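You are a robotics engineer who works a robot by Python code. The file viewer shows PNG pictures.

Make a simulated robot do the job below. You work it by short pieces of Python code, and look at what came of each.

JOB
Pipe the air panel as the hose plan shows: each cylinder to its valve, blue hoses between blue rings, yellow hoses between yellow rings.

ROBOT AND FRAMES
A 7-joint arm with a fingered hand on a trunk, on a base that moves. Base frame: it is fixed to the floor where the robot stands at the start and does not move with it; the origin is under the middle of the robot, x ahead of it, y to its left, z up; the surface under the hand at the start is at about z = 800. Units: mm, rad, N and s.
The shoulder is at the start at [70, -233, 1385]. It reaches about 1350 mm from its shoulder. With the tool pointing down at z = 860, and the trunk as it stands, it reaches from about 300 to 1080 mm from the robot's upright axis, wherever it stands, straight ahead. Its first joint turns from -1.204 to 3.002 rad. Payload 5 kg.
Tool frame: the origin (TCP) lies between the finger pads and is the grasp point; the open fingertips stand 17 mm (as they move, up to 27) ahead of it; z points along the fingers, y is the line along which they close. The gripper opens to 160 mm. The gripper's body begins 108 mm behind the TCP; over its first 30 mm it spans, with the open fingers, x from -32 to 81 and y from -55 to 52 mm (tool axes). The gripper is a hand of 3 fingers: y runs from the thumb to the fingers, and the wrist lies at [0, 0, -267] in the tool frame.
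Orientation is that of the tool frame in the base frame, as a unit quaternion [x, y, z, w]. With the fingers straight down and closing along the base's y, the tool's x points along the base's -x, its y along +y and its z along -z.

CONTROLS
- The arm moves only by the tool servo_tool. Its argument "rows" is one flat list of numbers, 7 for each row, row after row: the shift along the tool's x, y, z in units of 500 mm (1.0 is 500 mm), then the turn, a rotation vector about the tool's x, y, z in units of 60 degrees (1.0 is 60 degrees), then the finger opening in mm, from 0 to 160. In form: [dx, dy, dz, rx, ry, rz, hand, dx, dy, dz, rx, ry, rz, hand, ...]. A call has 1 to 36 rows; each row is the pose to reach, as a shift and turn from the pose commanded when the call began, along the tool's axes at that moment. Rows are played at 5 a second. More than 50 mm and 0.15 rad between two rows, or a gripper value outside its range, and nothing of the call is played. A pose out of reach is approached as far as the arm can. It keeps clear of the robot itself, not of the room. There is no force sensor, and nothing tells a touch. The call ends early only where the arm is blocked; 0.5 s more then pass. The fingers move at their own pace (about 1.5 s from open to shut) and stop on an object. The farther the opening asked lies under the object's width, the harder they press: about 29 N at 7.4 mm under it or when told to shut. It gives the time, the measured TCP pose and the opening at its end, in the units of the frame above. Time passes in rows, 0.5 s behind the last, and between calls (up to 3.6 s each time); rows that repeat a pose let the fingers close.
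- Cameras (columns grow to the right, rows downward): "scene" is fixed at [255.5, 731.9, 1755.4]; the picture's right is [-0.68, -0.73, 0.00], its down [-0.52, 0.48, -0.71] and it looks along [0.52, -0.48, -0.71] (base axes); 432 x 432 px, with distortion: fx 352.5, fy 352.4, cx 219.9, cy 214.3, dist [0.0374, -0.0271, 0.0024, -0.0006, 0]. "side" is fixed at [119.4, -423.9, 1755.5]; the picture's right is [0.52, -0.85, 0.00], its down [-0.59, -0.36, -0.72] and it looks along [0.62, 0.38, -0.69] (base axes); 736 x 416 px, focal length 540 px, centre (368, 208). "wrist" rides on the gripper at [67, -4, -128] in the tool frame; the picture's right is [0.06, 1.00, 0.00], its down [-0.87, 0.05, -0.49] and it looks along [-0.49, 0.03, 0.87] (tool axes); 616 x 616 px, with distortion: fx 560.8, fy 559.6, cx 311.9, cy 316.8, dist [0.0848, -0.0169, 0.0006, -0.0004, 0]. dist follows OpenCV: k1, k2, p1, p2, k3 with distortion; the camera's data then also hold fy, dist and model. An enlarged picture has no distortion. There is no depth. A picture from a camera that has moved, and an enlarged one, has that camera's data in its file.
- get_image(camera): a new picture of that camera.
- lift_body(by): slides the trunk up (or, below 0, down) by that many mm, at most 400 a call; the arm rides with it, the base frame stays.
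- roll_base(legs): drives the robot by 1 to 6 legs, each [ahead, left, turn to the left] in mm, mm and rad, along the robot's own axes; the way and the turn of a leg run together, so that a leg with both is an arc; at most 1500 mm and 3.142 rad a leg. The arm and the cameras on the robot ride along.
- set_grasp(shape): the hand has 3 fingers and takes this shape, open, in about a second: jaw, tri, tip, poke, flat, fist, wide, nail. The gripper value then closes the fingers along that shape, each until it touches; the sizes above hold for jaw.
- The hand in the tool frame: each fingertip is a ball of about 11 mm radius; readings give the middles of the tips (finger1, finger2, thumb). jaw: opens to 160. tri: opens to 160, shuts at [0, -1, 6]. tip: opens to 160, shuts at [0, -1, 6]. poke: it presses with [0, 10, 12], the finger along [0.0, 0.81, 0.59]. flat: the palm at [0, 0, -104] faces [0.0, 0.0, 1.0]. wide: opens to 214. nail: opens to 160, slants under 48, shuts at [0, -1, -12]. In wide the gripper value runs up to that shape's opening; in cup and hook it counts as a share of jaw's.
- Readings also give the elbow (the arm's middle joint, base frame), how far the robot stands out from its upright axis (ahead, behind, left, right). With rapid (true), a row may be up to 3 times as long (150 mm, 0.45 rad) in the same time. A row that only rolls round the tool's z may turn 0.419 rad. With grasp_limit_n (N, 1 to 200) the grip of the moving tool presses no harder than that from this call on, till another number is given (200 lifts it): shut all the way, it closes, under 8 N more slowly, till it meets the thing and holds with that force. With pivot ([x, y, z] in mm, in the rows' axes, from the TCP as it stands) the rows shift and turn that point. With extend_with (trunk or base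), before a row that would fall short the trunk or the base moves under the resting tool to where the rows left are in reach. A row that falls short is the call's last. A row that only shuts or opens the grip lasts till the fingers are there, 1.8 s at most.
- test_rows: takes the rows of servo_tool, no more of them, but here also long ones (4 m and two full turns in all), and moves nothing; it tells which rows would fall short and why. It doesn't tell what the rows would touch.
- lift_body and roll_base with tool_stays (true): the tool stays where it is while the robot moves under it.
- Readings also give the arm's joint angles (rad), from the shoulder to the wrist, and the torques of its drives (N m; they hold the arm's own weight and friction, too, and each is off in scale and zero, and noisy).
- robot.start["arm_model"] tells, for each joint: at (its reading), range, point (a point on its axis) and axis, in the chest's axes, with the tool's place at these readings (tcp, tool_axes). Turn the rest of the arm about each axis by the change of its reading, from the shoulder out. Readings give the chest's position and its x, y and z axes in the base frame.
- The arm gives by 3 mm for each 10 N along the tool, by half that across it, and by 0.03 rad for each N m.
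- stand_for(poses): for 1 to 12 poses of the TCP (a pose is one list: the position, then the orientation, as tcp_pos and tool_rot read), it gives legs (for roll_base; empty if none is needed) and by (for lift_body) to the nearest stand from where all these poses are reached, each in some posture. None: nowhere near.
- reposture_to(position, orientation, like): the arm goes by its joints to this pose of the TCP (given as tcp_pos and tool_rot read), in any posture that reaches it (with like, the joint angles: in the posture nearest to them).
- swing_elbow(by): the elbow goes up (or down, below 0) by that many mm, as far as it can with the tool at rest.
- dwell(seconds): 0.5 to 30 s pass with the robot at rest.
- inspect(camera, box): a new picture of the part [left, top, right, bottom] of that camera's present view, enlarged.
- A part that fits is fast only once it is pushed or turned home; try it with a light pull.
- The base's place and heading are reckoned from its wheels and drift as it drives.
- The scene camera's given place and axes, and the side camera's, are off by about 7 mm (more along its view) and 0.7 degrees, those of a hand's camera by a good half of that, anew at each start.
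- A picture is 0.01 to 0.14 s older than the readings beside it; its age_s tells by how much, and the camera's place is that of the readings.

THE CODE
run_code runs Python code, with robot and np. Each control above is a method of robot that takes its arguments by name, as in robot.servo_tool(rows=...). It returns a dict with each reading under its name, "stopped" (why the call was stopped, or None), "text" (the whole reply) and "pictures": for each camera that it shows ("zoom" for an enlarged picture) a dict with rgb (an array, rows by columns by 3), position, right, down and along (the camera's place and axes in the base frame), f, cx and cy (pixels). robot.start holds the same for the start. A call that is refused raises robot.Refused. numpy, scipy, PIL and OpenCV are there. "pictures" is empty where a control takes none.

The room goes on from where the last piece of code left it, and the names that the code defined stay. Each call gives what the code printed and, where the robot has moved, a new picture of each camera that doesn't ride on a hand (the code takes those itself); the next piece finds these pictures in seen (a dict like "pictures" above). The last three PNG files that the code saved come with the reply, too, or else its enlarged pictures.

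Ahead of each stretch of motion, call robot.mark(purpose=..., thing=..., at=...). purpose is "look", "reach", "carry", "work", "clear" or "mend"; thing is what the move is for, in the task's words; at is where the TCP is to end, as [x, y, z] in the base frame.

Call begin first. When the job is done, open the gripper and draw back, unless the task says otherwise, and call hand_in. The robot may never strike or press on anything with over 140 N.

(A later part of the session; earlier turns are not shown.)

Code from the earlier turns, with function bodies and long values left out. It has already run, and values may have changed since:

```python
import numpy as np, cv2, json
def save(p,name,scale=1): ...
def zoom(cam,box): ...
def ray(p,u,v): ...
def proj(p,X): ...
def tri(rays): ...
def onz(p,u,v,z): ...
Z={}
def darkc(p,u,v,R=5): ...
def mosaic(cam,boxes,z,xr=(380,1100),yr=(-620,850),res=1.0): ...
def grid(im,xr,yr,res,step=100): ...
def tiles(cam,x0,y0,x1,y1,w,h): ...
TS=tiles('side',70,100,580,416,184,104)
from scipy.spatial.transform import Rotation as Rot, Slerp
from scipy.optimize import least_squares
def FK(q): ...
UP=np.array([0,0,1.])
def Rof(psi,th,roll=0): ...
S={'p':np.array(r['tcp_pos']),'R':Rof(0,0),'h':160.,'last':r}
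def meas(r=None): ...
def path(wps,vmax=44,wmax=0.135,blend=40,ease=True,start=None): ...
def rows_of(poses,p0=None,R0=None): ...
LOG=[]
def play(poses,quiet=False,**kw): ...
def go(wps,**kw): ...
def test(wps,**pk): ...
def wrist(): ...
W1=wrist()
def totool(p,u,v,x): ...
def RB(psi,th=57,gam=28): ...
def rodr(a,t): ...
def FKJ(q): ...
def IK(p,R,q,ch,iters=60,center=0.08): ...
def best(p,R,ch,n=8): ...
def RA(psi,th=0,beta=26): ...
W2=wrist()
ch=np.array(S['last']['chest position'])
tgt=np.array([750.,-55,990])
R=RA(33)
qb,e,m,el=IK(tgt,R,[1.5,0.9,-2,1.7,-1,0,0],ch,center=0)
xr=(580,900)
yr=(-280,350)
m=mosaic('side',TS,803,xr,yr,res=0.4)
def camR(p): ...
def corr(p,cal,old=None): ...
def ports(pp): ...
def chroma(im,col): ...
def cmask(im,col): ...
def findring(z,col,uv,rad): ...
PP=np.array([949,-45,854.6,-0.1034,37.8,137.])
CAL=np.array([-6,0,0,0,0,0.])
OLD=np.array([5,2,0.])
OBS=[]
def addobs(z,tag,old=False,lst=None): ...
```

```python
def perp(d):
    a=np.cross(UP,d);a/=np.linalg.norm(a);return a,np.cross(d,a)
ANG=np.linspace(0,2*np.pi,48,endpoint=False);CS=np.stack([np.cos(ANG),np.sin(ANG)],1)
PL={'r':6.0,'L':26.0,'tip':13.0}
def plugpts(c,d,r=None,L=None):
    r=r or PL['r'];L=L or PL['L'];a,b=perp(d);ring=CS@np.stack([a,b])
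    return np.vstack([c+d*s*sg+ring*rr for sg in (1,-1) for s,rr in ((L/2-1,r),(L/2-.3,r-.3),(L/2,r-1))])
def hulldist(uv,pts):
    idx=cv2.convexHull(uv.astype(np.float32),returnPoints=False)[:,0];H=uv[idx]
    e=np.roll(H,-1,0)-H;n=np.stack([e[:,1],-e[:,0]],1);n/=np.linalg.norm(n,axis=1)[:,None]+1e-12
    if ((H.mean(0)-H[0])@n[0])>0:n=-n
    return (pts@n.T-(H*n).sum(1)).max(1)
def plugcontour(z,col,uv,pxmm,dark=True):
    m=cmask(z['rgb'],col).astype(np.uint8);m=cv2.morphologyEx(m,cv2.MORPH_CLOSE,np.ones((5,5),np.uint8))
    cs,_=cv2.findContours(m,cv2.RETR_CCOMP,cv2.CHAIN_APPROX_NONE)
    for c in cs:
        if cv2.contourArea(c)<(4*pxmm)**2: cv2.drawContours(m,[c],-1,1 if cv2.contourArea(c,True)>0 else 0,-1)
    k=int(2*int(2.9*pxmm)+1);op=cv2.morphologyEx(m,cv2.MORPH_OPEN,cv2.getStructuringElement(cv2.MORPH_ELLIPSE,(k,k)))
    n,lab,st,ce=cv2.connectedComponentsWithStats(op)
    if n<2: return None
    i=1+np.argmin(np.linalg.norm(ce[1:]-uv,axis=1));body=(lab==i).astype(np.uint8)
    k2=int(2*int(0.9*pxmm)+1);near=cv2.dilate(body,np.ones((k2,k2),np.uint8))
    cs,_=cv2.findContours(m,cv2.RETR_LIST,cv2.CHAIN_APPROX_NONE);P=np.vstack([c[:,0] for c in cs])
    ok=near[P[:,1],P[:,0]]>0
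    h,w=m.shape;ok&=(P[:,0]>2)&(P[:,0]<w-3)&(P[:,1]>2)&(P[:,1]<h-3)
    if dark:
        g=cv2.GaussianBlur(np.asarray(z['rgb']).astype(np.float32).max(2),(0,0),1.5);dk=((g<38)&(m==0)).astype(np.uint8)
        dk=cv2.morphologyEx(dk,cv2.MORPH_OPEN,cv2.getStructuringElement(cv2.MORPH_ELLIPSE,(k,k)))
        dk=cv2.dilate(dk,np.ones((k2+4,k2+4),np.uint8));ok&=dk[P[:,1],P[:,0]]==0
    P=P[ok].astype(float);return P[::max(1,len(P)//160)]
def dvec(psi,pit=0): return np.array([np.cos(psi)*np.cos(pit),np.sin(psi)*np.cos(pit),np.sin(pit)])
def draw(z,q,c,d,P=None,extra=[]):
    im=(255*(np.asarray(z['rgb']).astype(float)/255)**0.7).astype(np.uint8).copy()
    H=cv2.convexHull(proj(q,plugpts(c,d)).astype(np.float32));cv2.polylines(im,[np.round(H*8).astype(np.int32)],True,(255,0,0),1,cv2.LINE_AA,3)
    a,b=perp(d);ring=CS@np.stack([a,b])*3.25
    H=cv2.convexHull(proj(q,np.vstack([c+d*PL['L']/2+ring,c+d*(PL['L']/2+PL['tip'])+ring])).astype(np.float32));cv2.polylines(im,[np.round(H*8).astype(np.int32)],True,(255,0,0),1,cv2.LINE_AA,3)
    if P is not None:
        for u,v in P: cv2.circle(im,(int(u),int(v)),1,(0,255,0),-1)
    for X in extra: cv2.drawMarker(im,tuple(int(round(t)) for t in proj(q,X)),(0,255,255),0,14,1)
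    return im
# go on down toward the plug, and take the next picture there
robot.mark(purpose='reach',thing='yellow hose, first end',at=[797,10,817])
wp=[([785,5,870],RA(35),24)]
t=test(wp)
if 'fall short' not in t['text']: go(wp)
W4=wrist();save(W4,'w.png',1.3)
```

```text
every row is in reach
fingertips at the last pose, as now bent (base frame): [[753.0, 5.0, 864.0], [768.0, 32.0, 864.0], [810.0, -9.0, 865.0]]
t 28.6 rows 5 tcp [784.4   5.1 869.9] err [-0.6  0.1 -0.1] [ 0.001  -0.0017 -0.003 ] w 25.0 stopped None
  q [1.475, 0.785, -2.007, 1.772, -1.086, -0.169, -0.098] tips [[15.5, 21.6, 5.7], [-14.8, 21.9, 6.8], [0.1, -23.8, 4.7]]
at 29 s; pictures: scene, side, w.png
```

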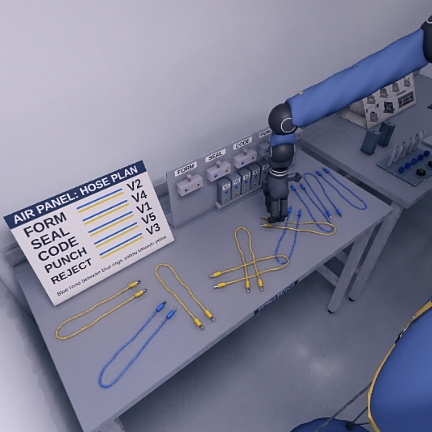

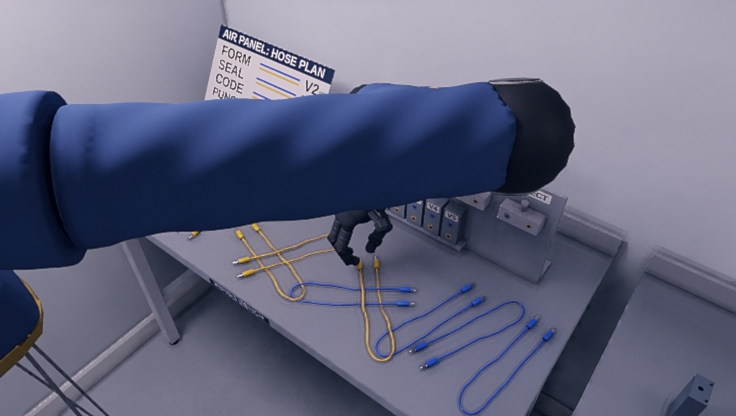

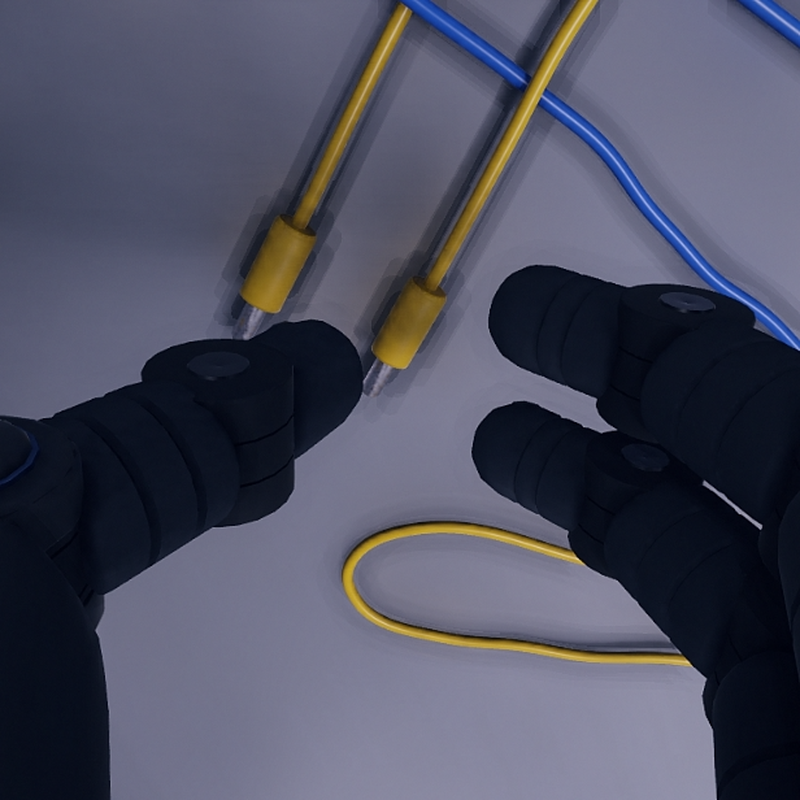

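```python
Z['w4']=[zoom('wrist',b) for b in ([262,205,365,308],[160,155,263,258],[200,230,320,350],[350,190,470,310],[340,290,460,410])]
for z in Z['w4']: z['tcp']=meas();z['tips']=np.array(S['last']['fingertips'])
ZT=800.
W2['tcp']=Z['w2'][0]['tcp']
# plug sightings: (picture, colour, plug id, approx pixel, old)
sights=[(Z['w4'][0],'y','A',None,0),(Z['w4'][1],'y','B',None,0),(Z['w3'][1],'y','A',(360,290),0),(Z['w3'][2],'b','C',(330,430),0),(W2,'y','B',(556,103),0),(W2,'b','C',(408,14),0),(W1,'y','B',(553,105),1)]
PO=[];init={}
for z,col,pid,uv,old in sights:
    uv=np.array(uv if uv else (308,308),float);q=corr(z,CAL,OLD if old else None);X=onz(q,*uv,806);pxmm=z['f']/((X-q['position'])@q['along'])
    P=plugcontour(z,col,uv,pxmm)
    if P is None: print('none',pid);continue
    PO.append((z,pid,P,old,pxmm));init.setdefault(pid,[*onz(q,*P.mean(0),806)[:2],np.radians({'A':35,'B':33,'C':-66}[pid])])
# fingertip silhouettes
def tipcontour(z,i):
    q=corr(z,CAL);pm,Rm=z['tcp'];X=pm+Rm@z['tips'][i];uv=proj(q,X);rr=11*z['f']/np.linalg.norm(X-q['position'])
    g=cv2.GaussianBlur(np.asarray(z['rgb']).astype(np.float32).mean(2),(0,0),1.0)
    out=[]
    angs=np.radians(np.arange(-75,25,4)) if i==2 else np.radians(np.arange(165,270,4))
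    for a in angs:
        t=np.arange(0.6*rr,1.4*rr,0.5);u=uv[0]+t*np.cos(a);v=uv[1]+t*np.sin(a)
        s=cv2.remap(g,u[None].astype(np.float32),v[None].astype(np.float32),cv2.INTER_LINEAR)[0];k=np.argmax(np.gradient(s));out.append((u[k],v[k]))
    return np.array(out)
TO=[(Z['w4'][2],2),(Z['w4'][3],0),(Z['w4'][4],1)];TO=[(z,i,tipcontour(z,i)) for z,i in TO]
ids=list(init)
def res(x,parts=False):
    cal=x[:6];pp=x[6:12];old=x[12:15];zt,r,L,rb=x[15:19];D=ports(pp);out={}
    for o in OBS:
        q=corr(o['cam'],cal,old if o['old'] else None);X=D[o['name']]
        out.setdefault('ring'+o['tag'],[]).extend((proj(q,X)-o['uv'])*((X-q['position'])@q['along'])/q['f']/0.3)
    for j,(z,pid,P,od,pxmm) in enumerate(PO):
        k=19+3*ids.index(pid);q=corr(z,cal,old if od else None)
        out[f'plug{j}{pid}']=hulldist(proj(q,plugpts(np.array([x[k],x[k+1],zt+r]),dvec(x[k+2]),r,L)),P)/pxmm/0.3*np.sqrt(8/len(P))
    for z,i,P in TO:
        q=corr(z,cal);pm,Rm=z['tcp'];X=pm+Rm@z['tips'][i]
        out[f'tip{i}']=np.array([np.linalg.norm(np.cross(X-q['position'],ray(q,*uv)[1]))-rb for uv in P[::2]])/0.5*0.5
    out['prior']=np.r_[cal[:3]/5,cal[3:]/0.007,(pp[3]+0.1034)/0.01,(pp[4]-38)/0.5,(pp[5]-137.5)/1.5,old[:2]/8,old[2]/0.01,(r-6)/0.15,(L-26)/1,(rb-11)/0.3]
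    return out if parts else np.concatenate([np.array(v) for v in out.values()])
x0=np.r_[CAL,PP,OLD,800,6,26,11,np.concatenate([init[i] for i in ids])]
sol=least_squares(res,x0,x_scale='jac',loss='soft_l1');x=sol.x
sd=np.sqrt(np.diag(np.linalg.inv(sol.jac.T@sol.jac)))
np.set_printoptions(suppress=True,linewidth=160)
for n,sl in (('cal',slice(0,6)),('pp',slice(6,12)),('old',slice(12,15)),('zt r L rb',slice(15,19)),('plugs',slice(19,None))): print(n,x[sl].round(4),'\n    sd',sd[sl].round(4))
for k,v in res(x,True).items(): print(k,np.round(np.sqrt(np.mean(np.square(v))),2),end='; ')
CAL,PP,OLD,ZT=x[:6],x[6:12],x[12:15],x[15]
ims=[]
for z,pid,P,od,pxmm in PO[:4]:
    k=19+3*ids.index(pid);ims.append(draw(z,corr(z,CAL),np.array([x[k],x[k+1],ZT+x[16]]),dvec(x[k+2]),P))
save(np.vstack([np.hstack(ims[:2]),np.hstack(ims[2:])]),'a.png')
```

```text
cal [-5.9424 -2.1251  1.6063  0.003   0.0004 -0.0044] 
    sd [0.2723 0.4562 0.3265 0.001  0.0009 0.001 ]
pp [952.4295 -36.6554 848.0464  -0.0886  37.8133 137.3324] 
    sd [0.4503 0.3093 0.5227 0.0019 0.2249 0.2818]
old [4.8379 1.7541 0.0039] 
    sd [0.2552 0.2368 0.0019]
zt r L rb [796.8936   5.7976  25.0564  10.9827] 
    sd [0.7065 0.0517 0.1963 0.2269]
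plugs [ 793.2098   14.1814    0.6443  818.055   -16.1666    0.6053  789.3954 -108.3139   -1.0543] 
    sd [0.3383 0.3995 0.0132 0.4374 0.346  0.0096 0.386  0.2419 0.0139]
ringw0 0.85; ringw1 0.27; ringw2 0.5; ringw3 0.61; plug0A 0.18; plug1B 0.21; plug2A 0.17; plug3C 0.19; plug4B 0.38; plug5C 1.61; plug6B 0.35; tip2 0.42; tip0 0.32; tip1 0.39; prior 0.73;
at 29 s; pictures: a.png
```

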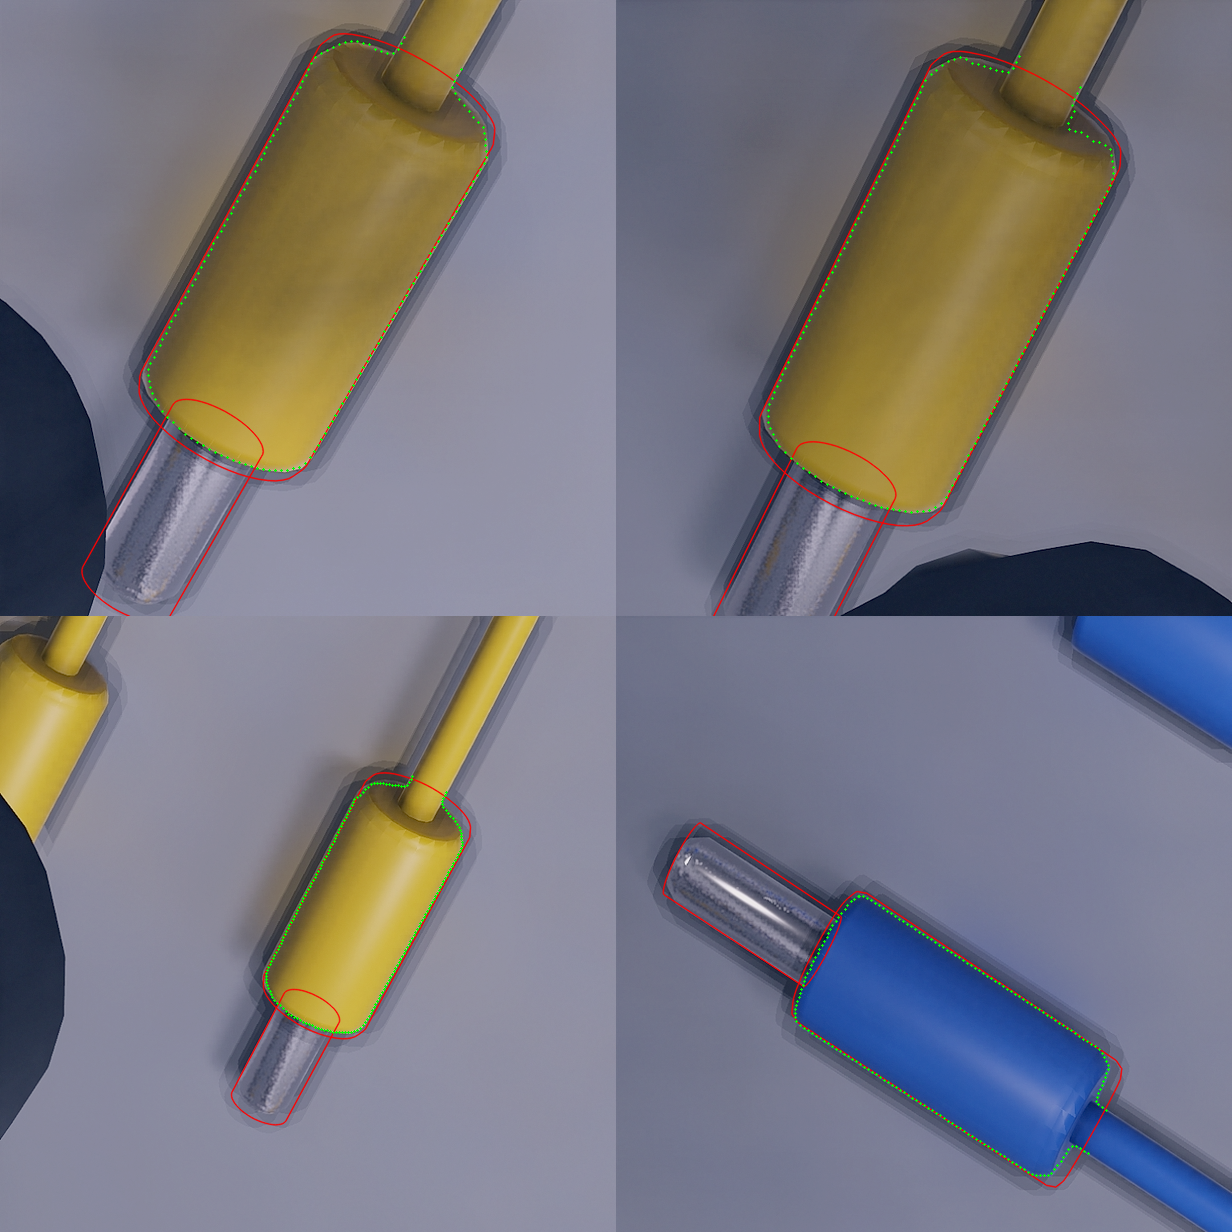

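```python
PL.update(r=5.85,L=25.0,tip=13.0)
CT=np.array([-7.5,-1,0])
def grasp_pose(c,psi,cr=7.,beta=26,lat=0,z=None,th=0):
    f=dvec(np.radians(psi));left=np.cross(UP,f);R=RA(psi,th,beta)
    C=np.array(c,float)-f*(12.5-cr)+left*lat
    p=C-R@CT;p[2]=z if z is not None else ZT+16.3
    return p,R
cA=np.array([x[19],x[20],ZT+6]);psiA=np.degrees(x[21])
p,R=grasp_pose(cA,psiA,lat=2.0)
print(p)
go([(p+[0,0,18],R,24),(p,R,24)],vmax=25,blend=10)
print(S['last']['joint torques'],LOG[-2]['joint torques'])
save(zoom('wrist',[190,170,470,450]),'a.png',1.3)
```

```text
[783.30607443   6.25463827 813.19357423]
t 29.8 rows 4 tcp [783.6   5.3 818.7] err [ 0.3 -1.   5.5] [ 0.001  -0.0017 -0.0042] w 25.8 stopped None
  q [1.403, 0.757, -2.016, 1.7, -1.028, -0.195, -0.173] tips [[15.5, 21.6, 5.7], [-14.8, 21.9, 6.8], [-1.1, -22.8, 3.3]]
[28.65, 1.85, 19.84, 0.04, 0.78, 0.09, -0.41] [34.05, 1.3, 26.06, 1.63, 0.53, 0.07, -0.52]
at 30 s; pictures: scene, side, a.png
```

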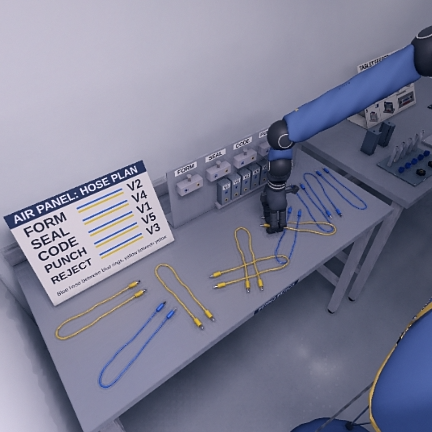

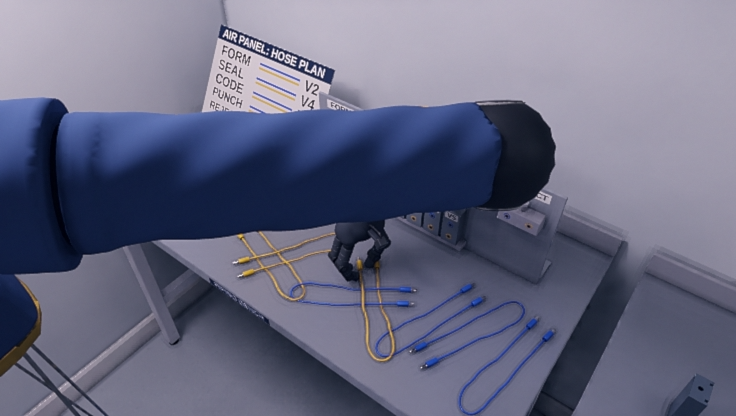

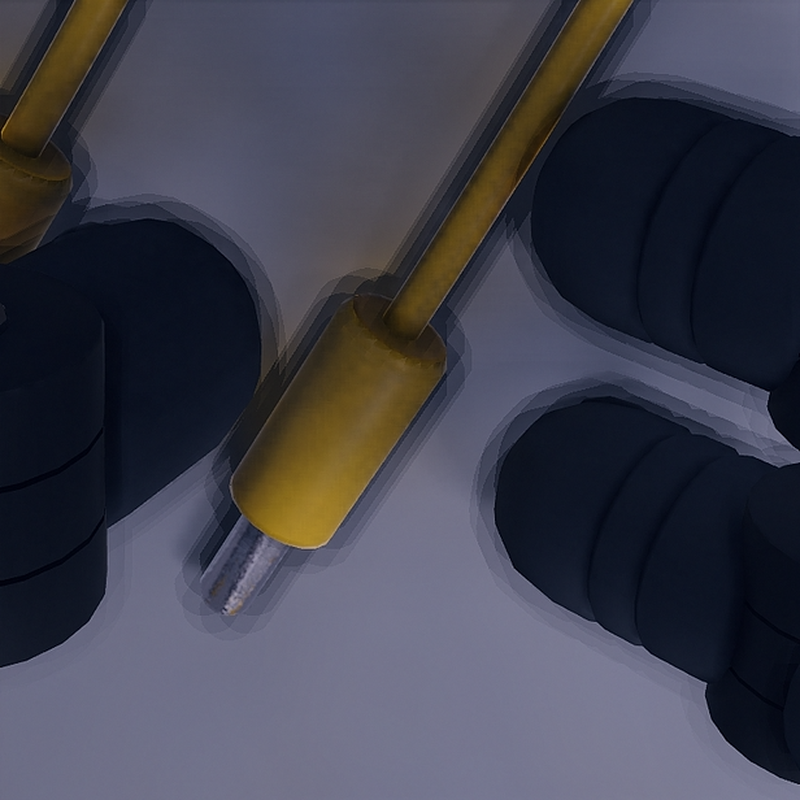

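```python
p2,R=grasp_pose(cA,psiA,lat=3.5)
go([(p2+[0,0,5],R,20),(p2,R,19)],vmax=5,blend=1,ease=False,grasp_limit_n=15)
print(S['last']['joint torques'])
save(zoom('wrist',[190,170,470,450]),'a.png',1.3)
```

```text
t 31.0 rows 3 tcp [781.4   7.8 817.9] err [-1.   0.3  4.7] [ 0.0017  0.001  -0.0025] w 18.8 stopped None
  q [1.412, 0.754, -2.032, 1.707, -1.018, -0.19, -0.166] tips [[14.2, 19.7, 5.9], [-15.2, 18.9, 6.1], [0.2, -19.9, 3.7]]
[29.67, 3.12, 17.97, 0.17, 0.17, -0.36, -0.17]
at 31 s; pictures: scene, side, a.png
```

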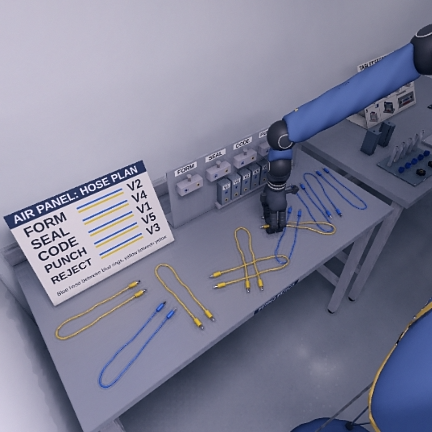

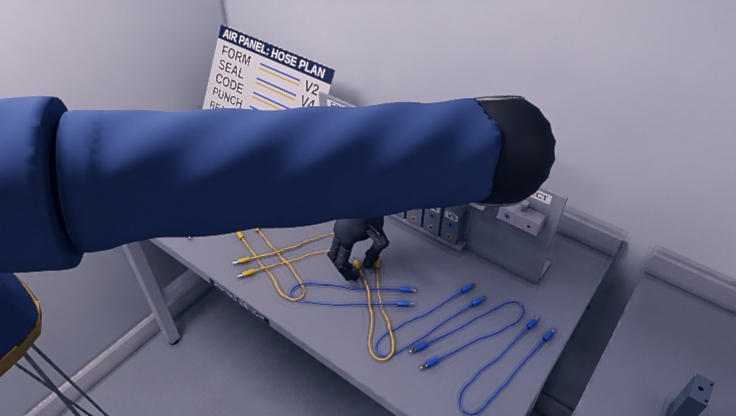

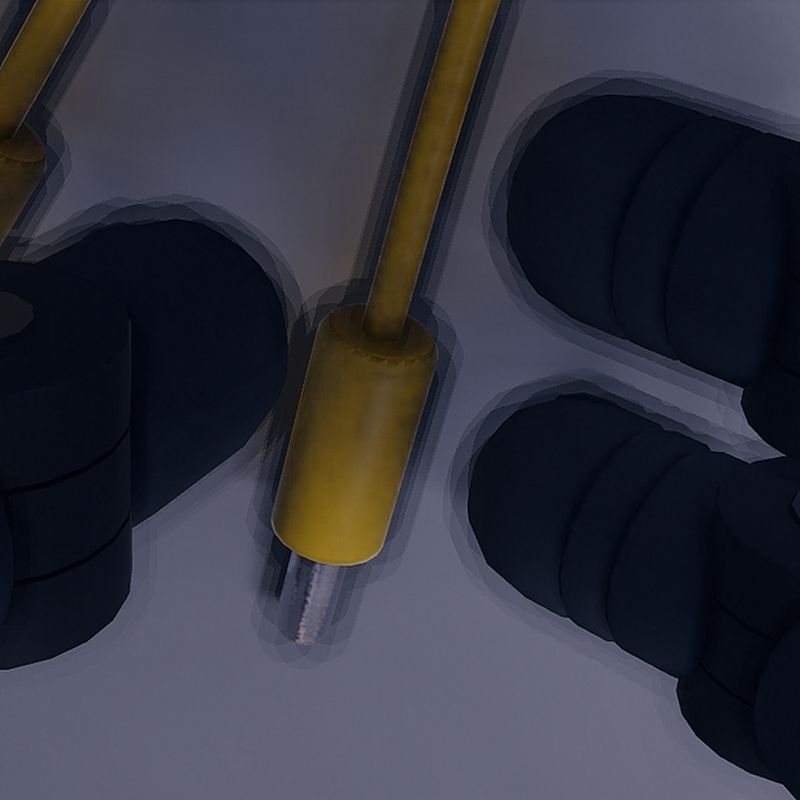

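```python
def wz(box):
    z=zoom('wrist',box);z['tcp']=meas();z['tips']=np.array(S['last']['fingertips']);return z
Z['w5']=[wz([245,265,385,405]),wz([190,220,320,350]),wz([340,190,470,320]),wz([330,290,460,420])]
TO+= [(z,i,tipcontour(z,i)) for z,i in ((Z['w5'][1],2),(Z['w5'][2],0),(Z['w5'][3],1))]
PO=[p for j,p in enumerate(PO) if j!=5]
def res(x,parts=False):
    cal=x[:6];pp=x[6:12];old=x[12:15];zt,r,L,rb=x[15:19];D=ports(pp);out={};rt=x[-1]
    for o in OBS:
        q=corr(o['cam'],cal,old if o['old'] else None);X=D[o['name']]
        out.setdefault('ring'+o['tag'],[]).extend((proj(q,X)-o['uv'])*((X-q['position'])@q['along'])/q['f']/0.4)
    for j,(z,pid,P,od,pxmm) in enumerate(PO):
        k=19+3*ids.index(pid);q=corr(z,cal,old if od else None)
        out[f'plug{j}{pid}']=hulldist(proj(q,plugpts(np.array([x[k],x[k+1],zt+6]),dvec(x[k+2]),r,L)),P)/pxmm/0.3*np.sqrt(8/len(P))
    for j,(z,i,P) in enumerate(TO):
        q=corr(z,cal);pm,Rm=z['tcp'];X=pm+Rm@z['tips'][i]
        out[f'tip{j}_{i}']=np.array([np.linalg.norm(np.cross(X-q['position'],ray(q,*uv)[1]))-(rt if i==2 else rb) for uv in P[::2]])/0.5*0.4
    out['prior']=np.r_[cal[:3]/5,cal[3:]/0.007,(pp[3]+0.1034)/0.01,(pp[4]-38)/0.5,(pp[5]-137.5)/1.5,old[:2]/8,old[2]/0.01,(r-6)/0.15,(L-25)/1,(rb-11)/0.3,(rt-12)/1,(zt-ZP[0])/ZP[1]]
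    return out if parts else np.concatenate([np.array(v) for v in out.values()])
xs=x[:28].copy()
for ZP in ((800.7,50),(800.7,0.4)):
    sol=least_squares(res,np.r_[xs,12],x_scale='jac');x=sol.x;sd=np.sqrt(np.diag(np.linalg.inv(sol.jac.T@sol.jac)));print('cost',sol.cost)
    for n,sl in (('cal',slice(0,6)),('pp',slice(6,12)),('old',slice(12,15)),('zt r L rb',slice(15,19)),('plugs',slice(19,None))): print(n,x[sl].round(4),'    sd',sd[sl].round(3))
    for k,v in res(x,True).items(): print(k,np.round(np.sqrt(np.mean(np.square(v))),2),end='; ')
    print()
im=np.asarray(wz([190,170,470,450])['rgb']).astype(float);save((255*(im/255)**0.4),'a.png',1.3)
save(zoom('side',[320,225,410,300]),'b.png',1.3)
save(zoom('scene',[245,175,317,247]),'c.png',2)
```

```text
cost 54.8274452188314
cal [-4.9459 -3.1162  1.4217  0.0023 -0.0013 -0.0039]     sd [0.363 0.389 0.376 0.001 0.001 0.001]
pp [952.3853 -36.373  847.1731  -0.0907  37.8696 137.5649]     sd [0.521 0.366 0.571 0.002 0.262 0.341]
old [4.7946 1.9939 0.0015]     sd [0.276 0.238 0.002]
zt r L rb [798.6611   5.7774  24.5209  10.983 ]     sd [0.935 0.05  0.199 0.257]
plugs [ 791.9291   12.839     0.6427  816.2173  -17.1924    0.6031  788.2598 -109.0308   -1.043    11.0778]     sd [0.419 0.426 0.013 0.549 0.372 0.009 0.47  0.306 0.019 0.353]
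ringw0 0.59; ringw1 0.18; ringw2 0.25; ringw3 0.53; plug0A 0.2; plug1B 0.17; plug2A 0.19; plug3C 0.15; plug4B 0.36; plug5B 0.35; tip0_2 0.95; tip1_0 0.25; tip2_1 0.17; tip3_2 1.29; tip4_0 0.58; tip5_1 0.51; prior 0.66; 
cost 56.8170849566274
cal [-4.6523 -3.1841  1.1324  0.0016 -0.0015 -0.0029]     sd [0.329 0.386 0.348 0.001 0.001 0.001]
pp [952.5776 -36.1784 847.2162  -0.0904  37.8905 137.7499]     sd [0.511 0.353 0.571 0.002 0.261 0.328]
old [4.7496 2.1514 0.0002]     sd [0.273 0.223 0.002]
zt r L rb [800.3865   5.7468  24.384   10.8347]     sd [0.367 0.048 0.186 0.246]
plugs [ 791.4077   12.3598    0.6417  815.3821  -17.5777    0.6018  787.6139 -108.9519   -1.0442   11.26  ]     sd [0.325 0.35  0.013 0.351 0.317 0.009 0.338 0.303 0.019 0.339]
ringw0 0.64; ringw1 0.27; ringw2 0.33; ringw3 0.6; plug0A 0.2; plug1B 0.18; plug2A 0.19; plug3C 0.15; plug4B 0.37; plug5B 0.35; tip0_2 0.94; tip1_0 0.31; tip2_1 0.22; tip3_2 1.3; tip4_0 0.51; tip5_1 0.54; prior 0.71;
at 31 s; pictures: a.png, b.png, c.png
```

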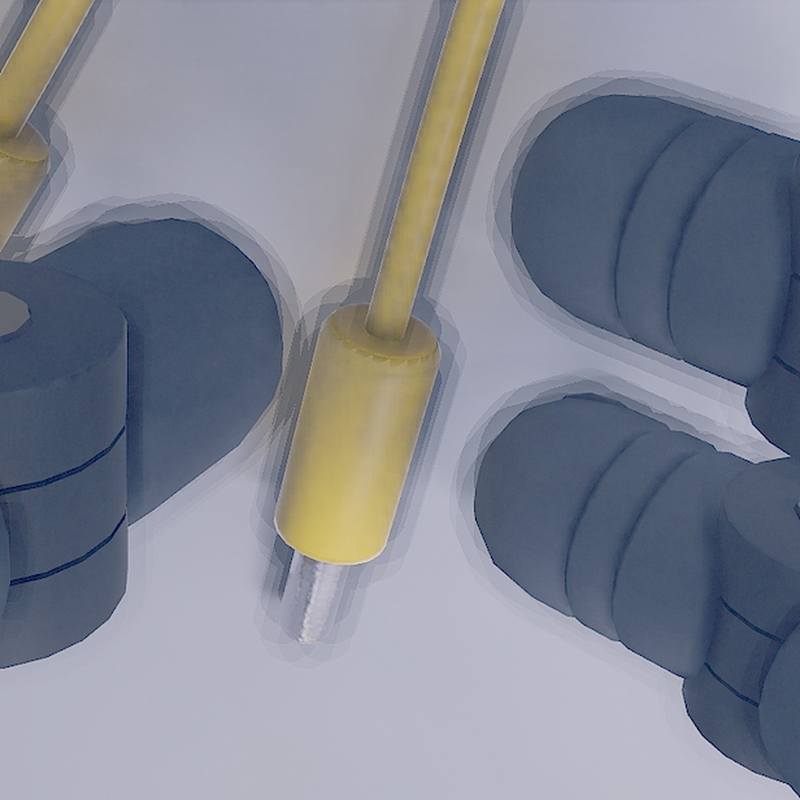

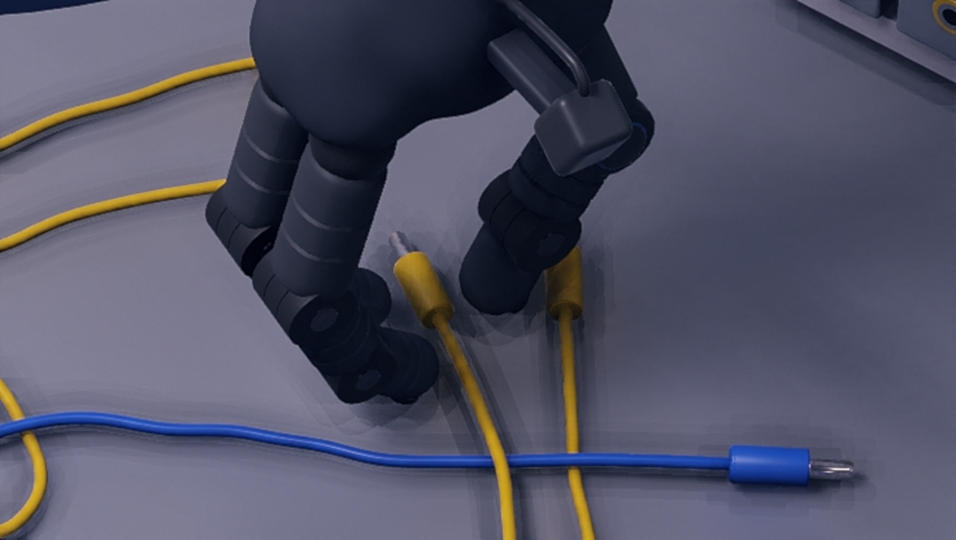

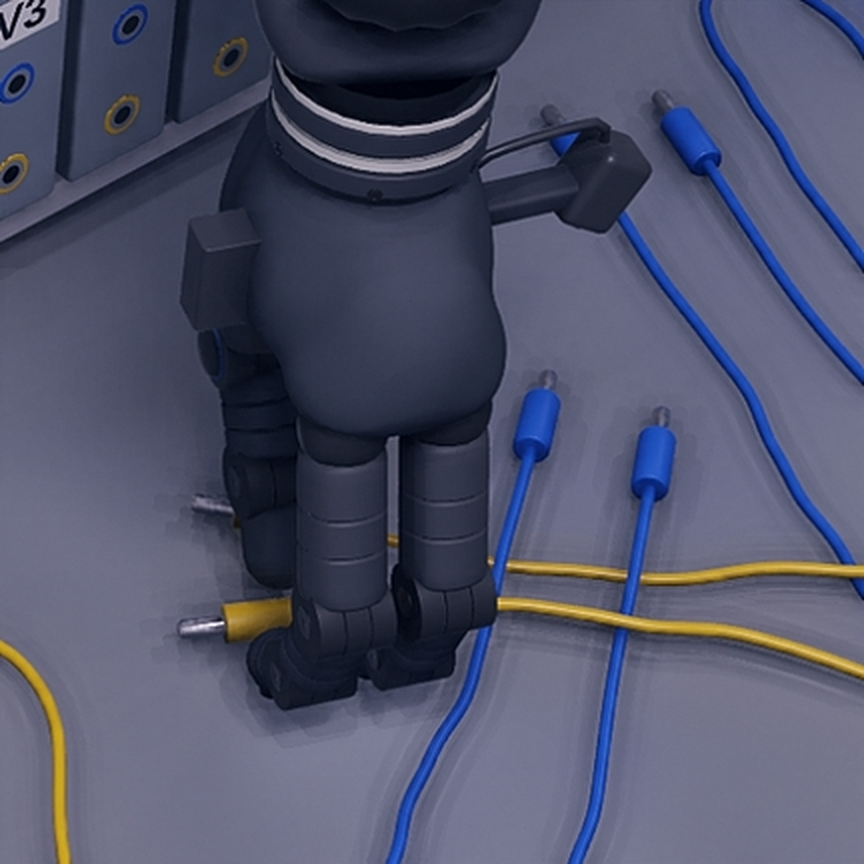

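```python
CAL,PP,OLD,ZT=x[:6].copy(),x[6:12].copy(),x[12:15].copy(),x[15];XS=x.copy()
PL.update(r=5.78,L=24.5,tip=13.0)
def fit_table(z,col,uv=None,psi0=0,free=False,show=True):
    q=corr(z,CAL);uv=np.array(uv if uv is not None else (z['rgb'].shape[1]/2,z['rgb'].shape[0]/2),float)
    X=onz(q,*uv,ZT+6);pxmm=z['f']/((X-q['position'])@q['along']);P=plugcontour(z,col,uv,pxmm)
    X=onz(q,*P.mean(0),ZT+6)
    def f(v): 
        return np.r_[hulldist(proj(q,plugpts(v[:3],dvec(v[3],v[4]))),P)/pxmm/0.15*np.sqrt(20/len(P)),(v[2]-ZT-6)/(5 if free else 0.2),v[4]/(0.3 if free else 0.01)]
    s=least_squares(f,np.r_[X,np.radians(psi0),0],loss='soft_l1',x_scale=[1,1,1,.05,.05]);v=s.x
    return v[:3],np.degrees(v[3]),np.degrees(v[4]),np.sqrt(np.mean(s.fun**2)),draw(z,q,v[:3],dvec(v[3],v[4]),P)
for fr in (True,False):
    c,psi,pit,e,im=fit_table(Z['w5'][0],'y',psi0=53,free=fr);print(c,psi,pit,e)
save(im,'a.png')
pm,Rm=meas();f=dvec(np.radians(psi));l=np.cross(UP,f)
for t in S['last']['fingertips']:
    X=pm+Rm@np.array(t)-c;print('from rear',round(X@f+12.25,1),'lat',round(X@l,1),'up',round(X[2],1))
# the box on the hand's front side, from two scene views
sc=zoom('scene',[245,175,317,247])
print(proj(sc,np.array([pm+Rm@np.array(v) for v in ([15,19,6],[-15,19,6],[0,-20,4],[74,-8,-135],[-50,0,-135],[-50,0,-165],[-35,0,-150])]))*2)
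```

```text
[790.20556633  17.78885792 807.45266027] 54.733144040275036 -3.654577817931571 0.49305984462031704
[790.40422729  18.29749226 806.38704256] 54.31621112556038 -0.18771767701657657 0.5065928118746046
from rear -18.5 lat 18.6 up 5.6
from rear 10.7 lat 22.1 up 5.5
from rear 1.2 lat -18.5 up 7.8
[[344.02714728 654.51626286]
 [250.84979561 674.12931988]
 [252.07978861 569.64287189]
 [555.28923335 212.64765986]
 [155.51166213 309.64827801]
 [163.89780752 229.16308131]
 [210.72384127 260.0526187 ]]
at 31 s; pictures: a.png
```

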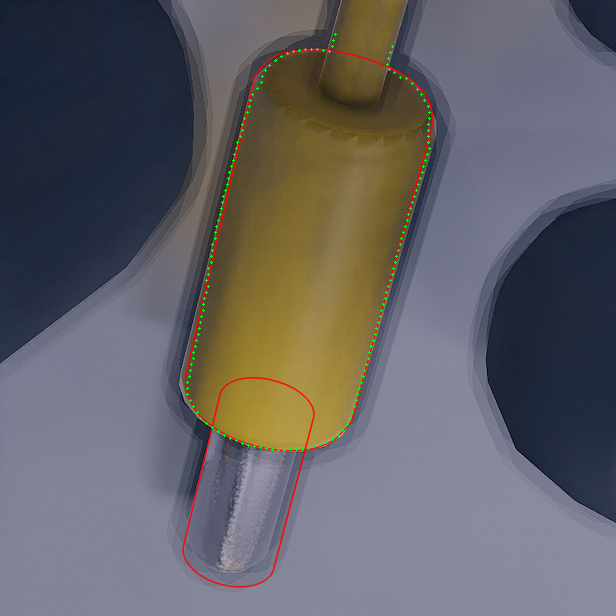

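```python
def grasp_pose(c,psi,sT=3.5,beta=12,lat=0,z=None,th=0):
    """thumb touches sT mm from the plug's rear end"""
    f=dvec(np.radians(psi));left=np.cross(UP,f);R=RA(psi,th,beta);b=np.radians(beta)
    gy=(32.4-15*np.sin(b))/np.cos(b)
    T=np.array([0,-1-gy/2,0.]);X=np.array(c,float)+f*(sT-12.25)+left*(lat-16.2)
    p=X-R@T;p[2]=z if z is not None else ZT+16.3
    return p,R
p,R=grasp_pose(c,psi);print(p,S['p'])
play([(p,R,18),(p,R,14),(p,R,10),(p,R,6),(p,R,0),(p,R,0)],grasp_limit_n=15)
a=wz([190,170,470,450]);print(S['last']['joint torques'])
save((255*(np.asarray(a['rgb'])/255)**0.6),'a.png',1.3)
```

```text
[783.83579898   8.15473388 816.68650037] [782.40511242   7.45391616 813.19357423]
t 32.9 rows 6 tcp [783.8   8.6 817.7] err [-0.   0.4  1. ] [ 0.0039 -0.0023  0.0003] w 9.1 stopped None
  q [1.417, 0.752, -2.039, 1.709, -1.014, -0.192, -0.223] tips [[15.3, 13.3, 5.2], [-15.4, 12.4, 4.5], [0.1, -12.1, 3.4]]
[35.05, 3.35, 22.7, 1.73, 0.41, -0.13, -0.07]
at 33 s; pictures: scene, side, a.png
```

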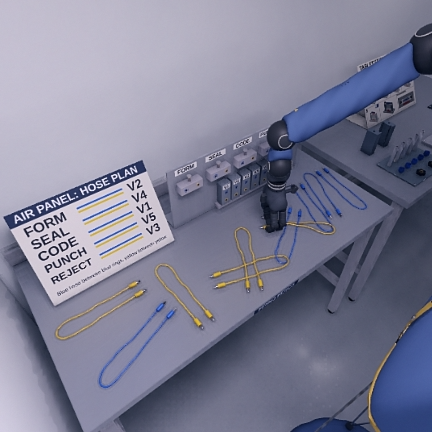

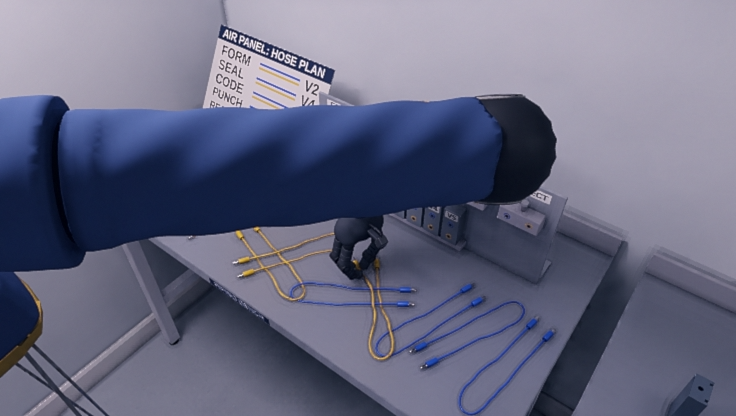

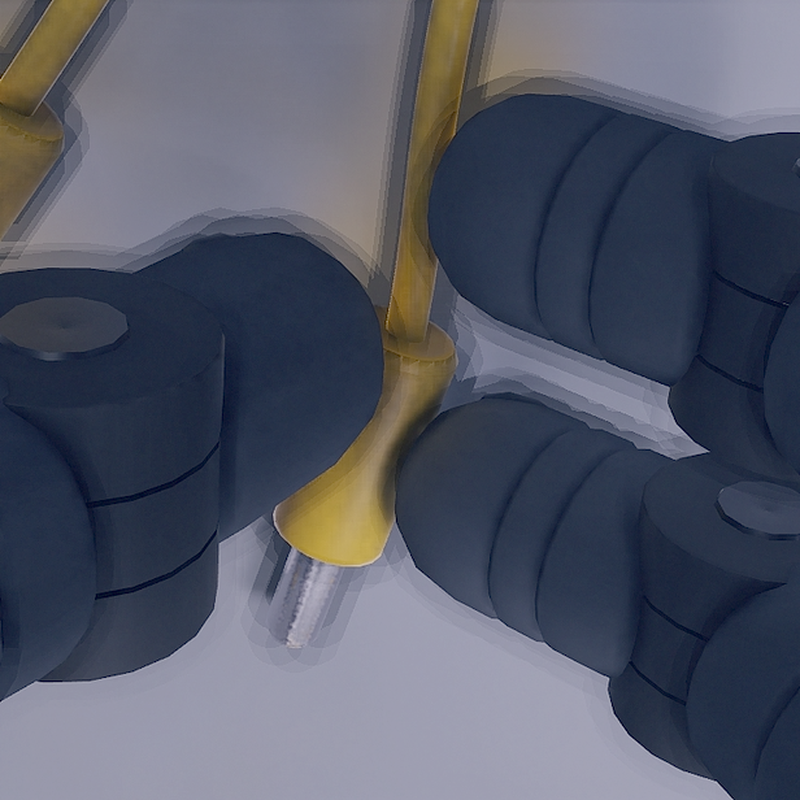

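```python
D=ports(PP);PSI=np.degrees(PP[3]);NV=dvec(PP[3]);LV=np.cross(UP,NV)
robot.mark(purpose='carry',thing='yellow hose, first end to valve V3',at=(D['V3y']-NV*25+UP*11).round().tolist())
play([(p+UP*dz,R,0) for dz in (3,8,15,23,31)])
a=wz([190,170,470,450]);print(S['last']['joint torques'])
save((255*(np.asarray(a['rgb'])/255)**0.6),'a.png',1.3)
save(zoom('side',[320,225,410,300]),'b.png',1.3)
save(zoom('scene',[245,175,317,247]),'c.png',2)
```

```text
t 34.4 rows 5 tcp [783.5  10.2 846.5] err [-0.3  2.  -1.2] [ 0.0039 -0.0023  0.0003] w 0.1 stopped None
  q [1.45, 0.77, -2.021, 1.747, -1.054, -0.182, -0.202] tips [[15.1, 6.4, 5.1], [-14.9, 6.5, 4.9], [-0.5, -6.9, 2.9]]
[33.7, 3.22, 24.11, 1.27, 0.32, 0.08, -0.09]
at 34 s; pictures: scene, side, a.png, b.png, c.png
```

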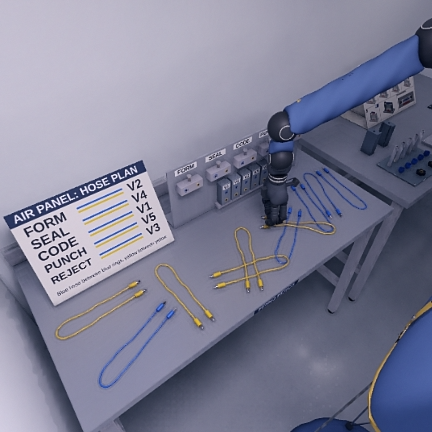

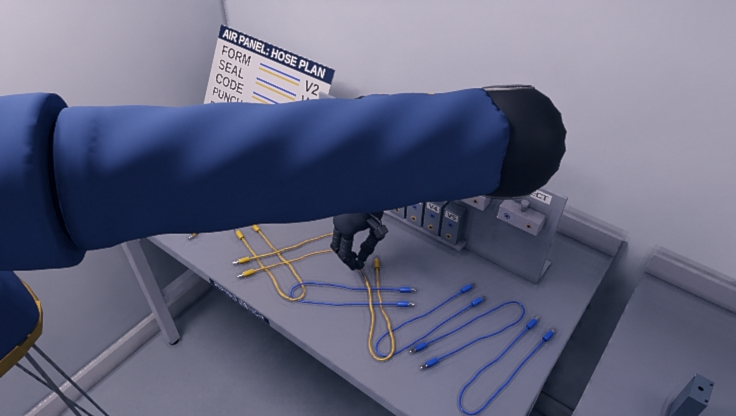

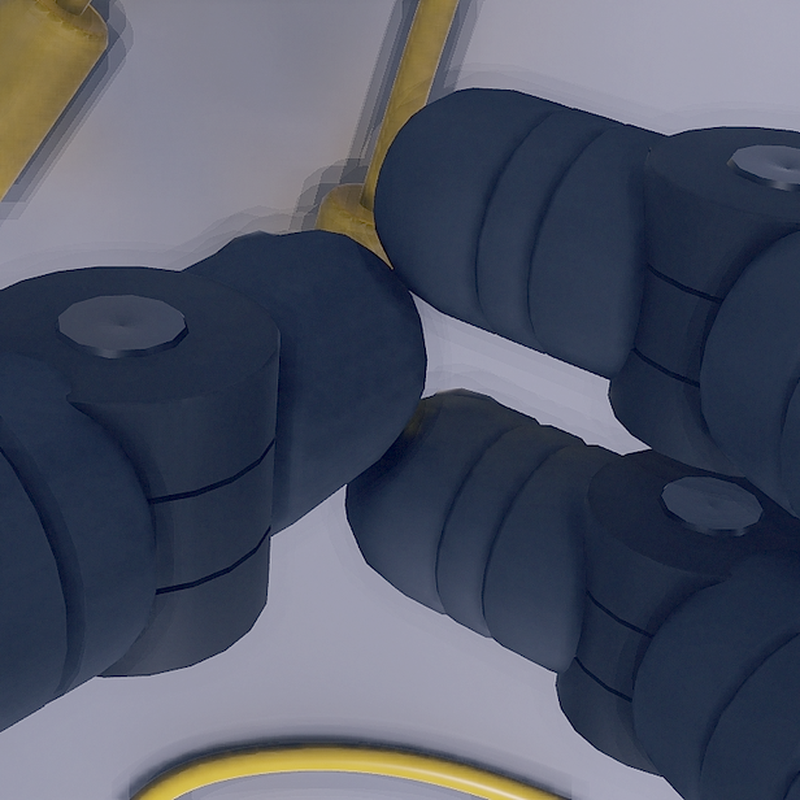

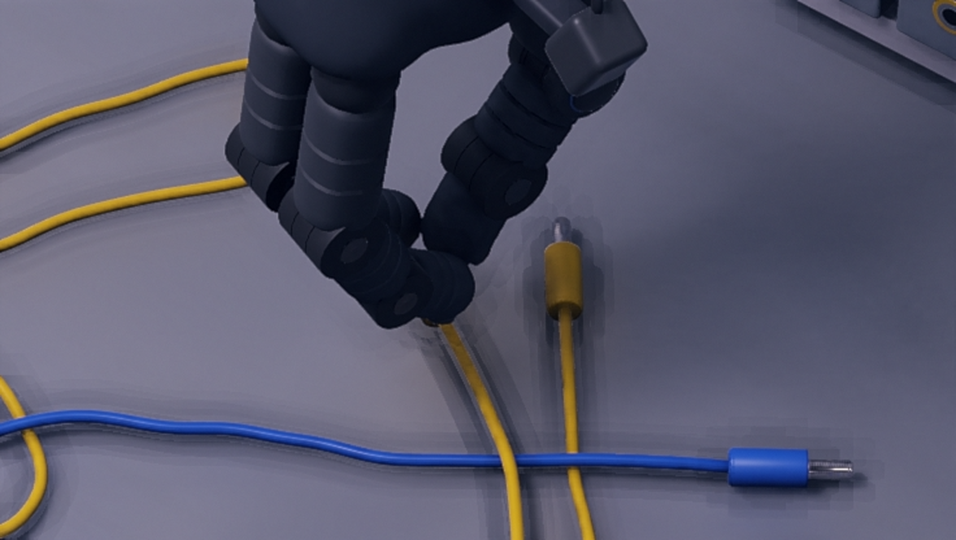

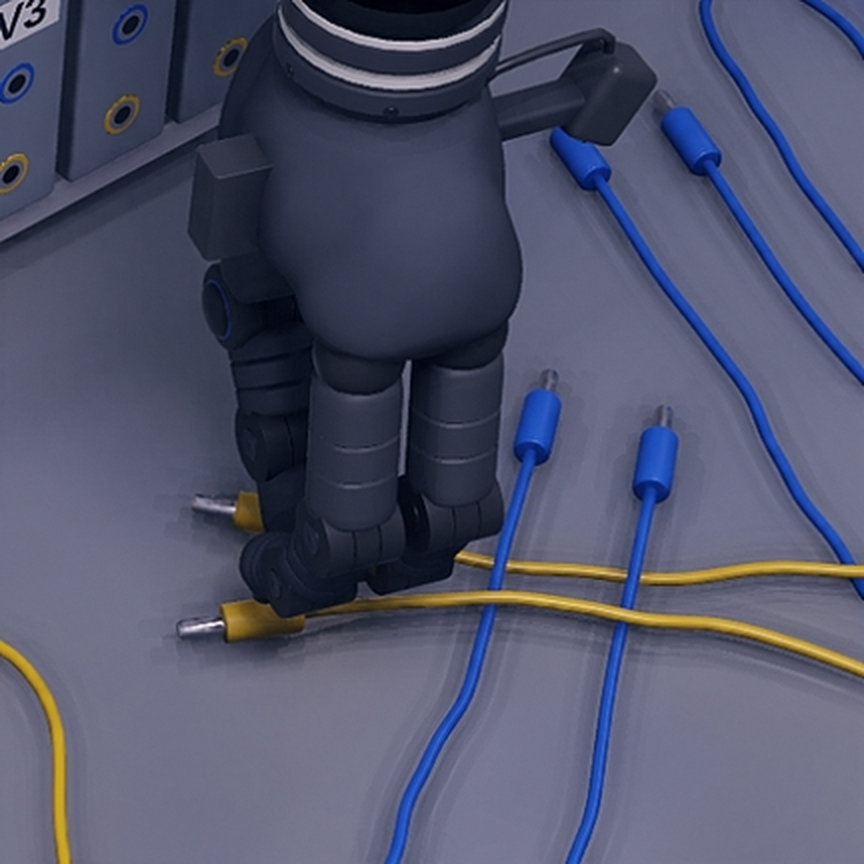

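```python
robot.mark(purpose='mend',thing='yellow hose, first end',at=[784,8,800])
r=robot.set_grasp(shape='nail');S['last']=r;S['h']=160;print(r['text'])
play([(S['p'],S['R'],22)])
a=wz([120,100,540,520])
save((255*(np.asarray(a['rgb'])/255)**0.5),'a.png',1.5)
save((255*(np.asarray(zoom('side',[320,215,410,290])['rgb'])/255)**0.6),'b.png',1.5)
save((255*(np.asarray(zoom('scene',[245,175,317,247])['rgb'])/255)**0.6),'c.png',2)
```

```text
t: 35.3
tcp_pos: [783.5, 9.9, 846.1]
tool_rot: [-0.547, 0.837, 0.0, 0.001]
gripper_width: 159.7
shape: nail
fingertips: [[15.4, 85.2, 9.2], [-14.8, 83.1, 9.1], [-0.1, -87.4, 7.1]]
joint angles: [1.45, 0.77, -2.021, 1.747, -1.054, -0.182, -0.202]
joint torques: [35.55, 2.94, 25.3, 1.86, 0.41, -0.18, -0.16]
elbow: [580.1, -297.2, 1425.6]
trunk travel left (down, up): [-884.0, 56.0]
robot x, y, heading: [81.7, 299.3, -0.001]
stands out: [798.0, 280.0, 280.0, 703.0]
chest position: [91.2, 293.9, 1491.6]
chest axes: [[1.0, 0.0031, -0.0045], [-0.003, 1.0, 0.0044], [0.0046, -0.0044, 1.0]]
t 38.4 rows 1 tcp [783.5   9.9 846.1] err [-0.3  1.7 -1.6] [ 0.0011 -0.0017  0.0003] w 21.6 stopped None
  q [1.45, 0.77, -2.021, 1.747, -1.054, -0.182, -0.202] tips [[14.3, 20.0, -12.3], [-14.8, 19.8, -11.9], [0.4, -23.6, -13.5]]
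at 38 s; pictures: scene, side, a.png, b.png, c.png
```

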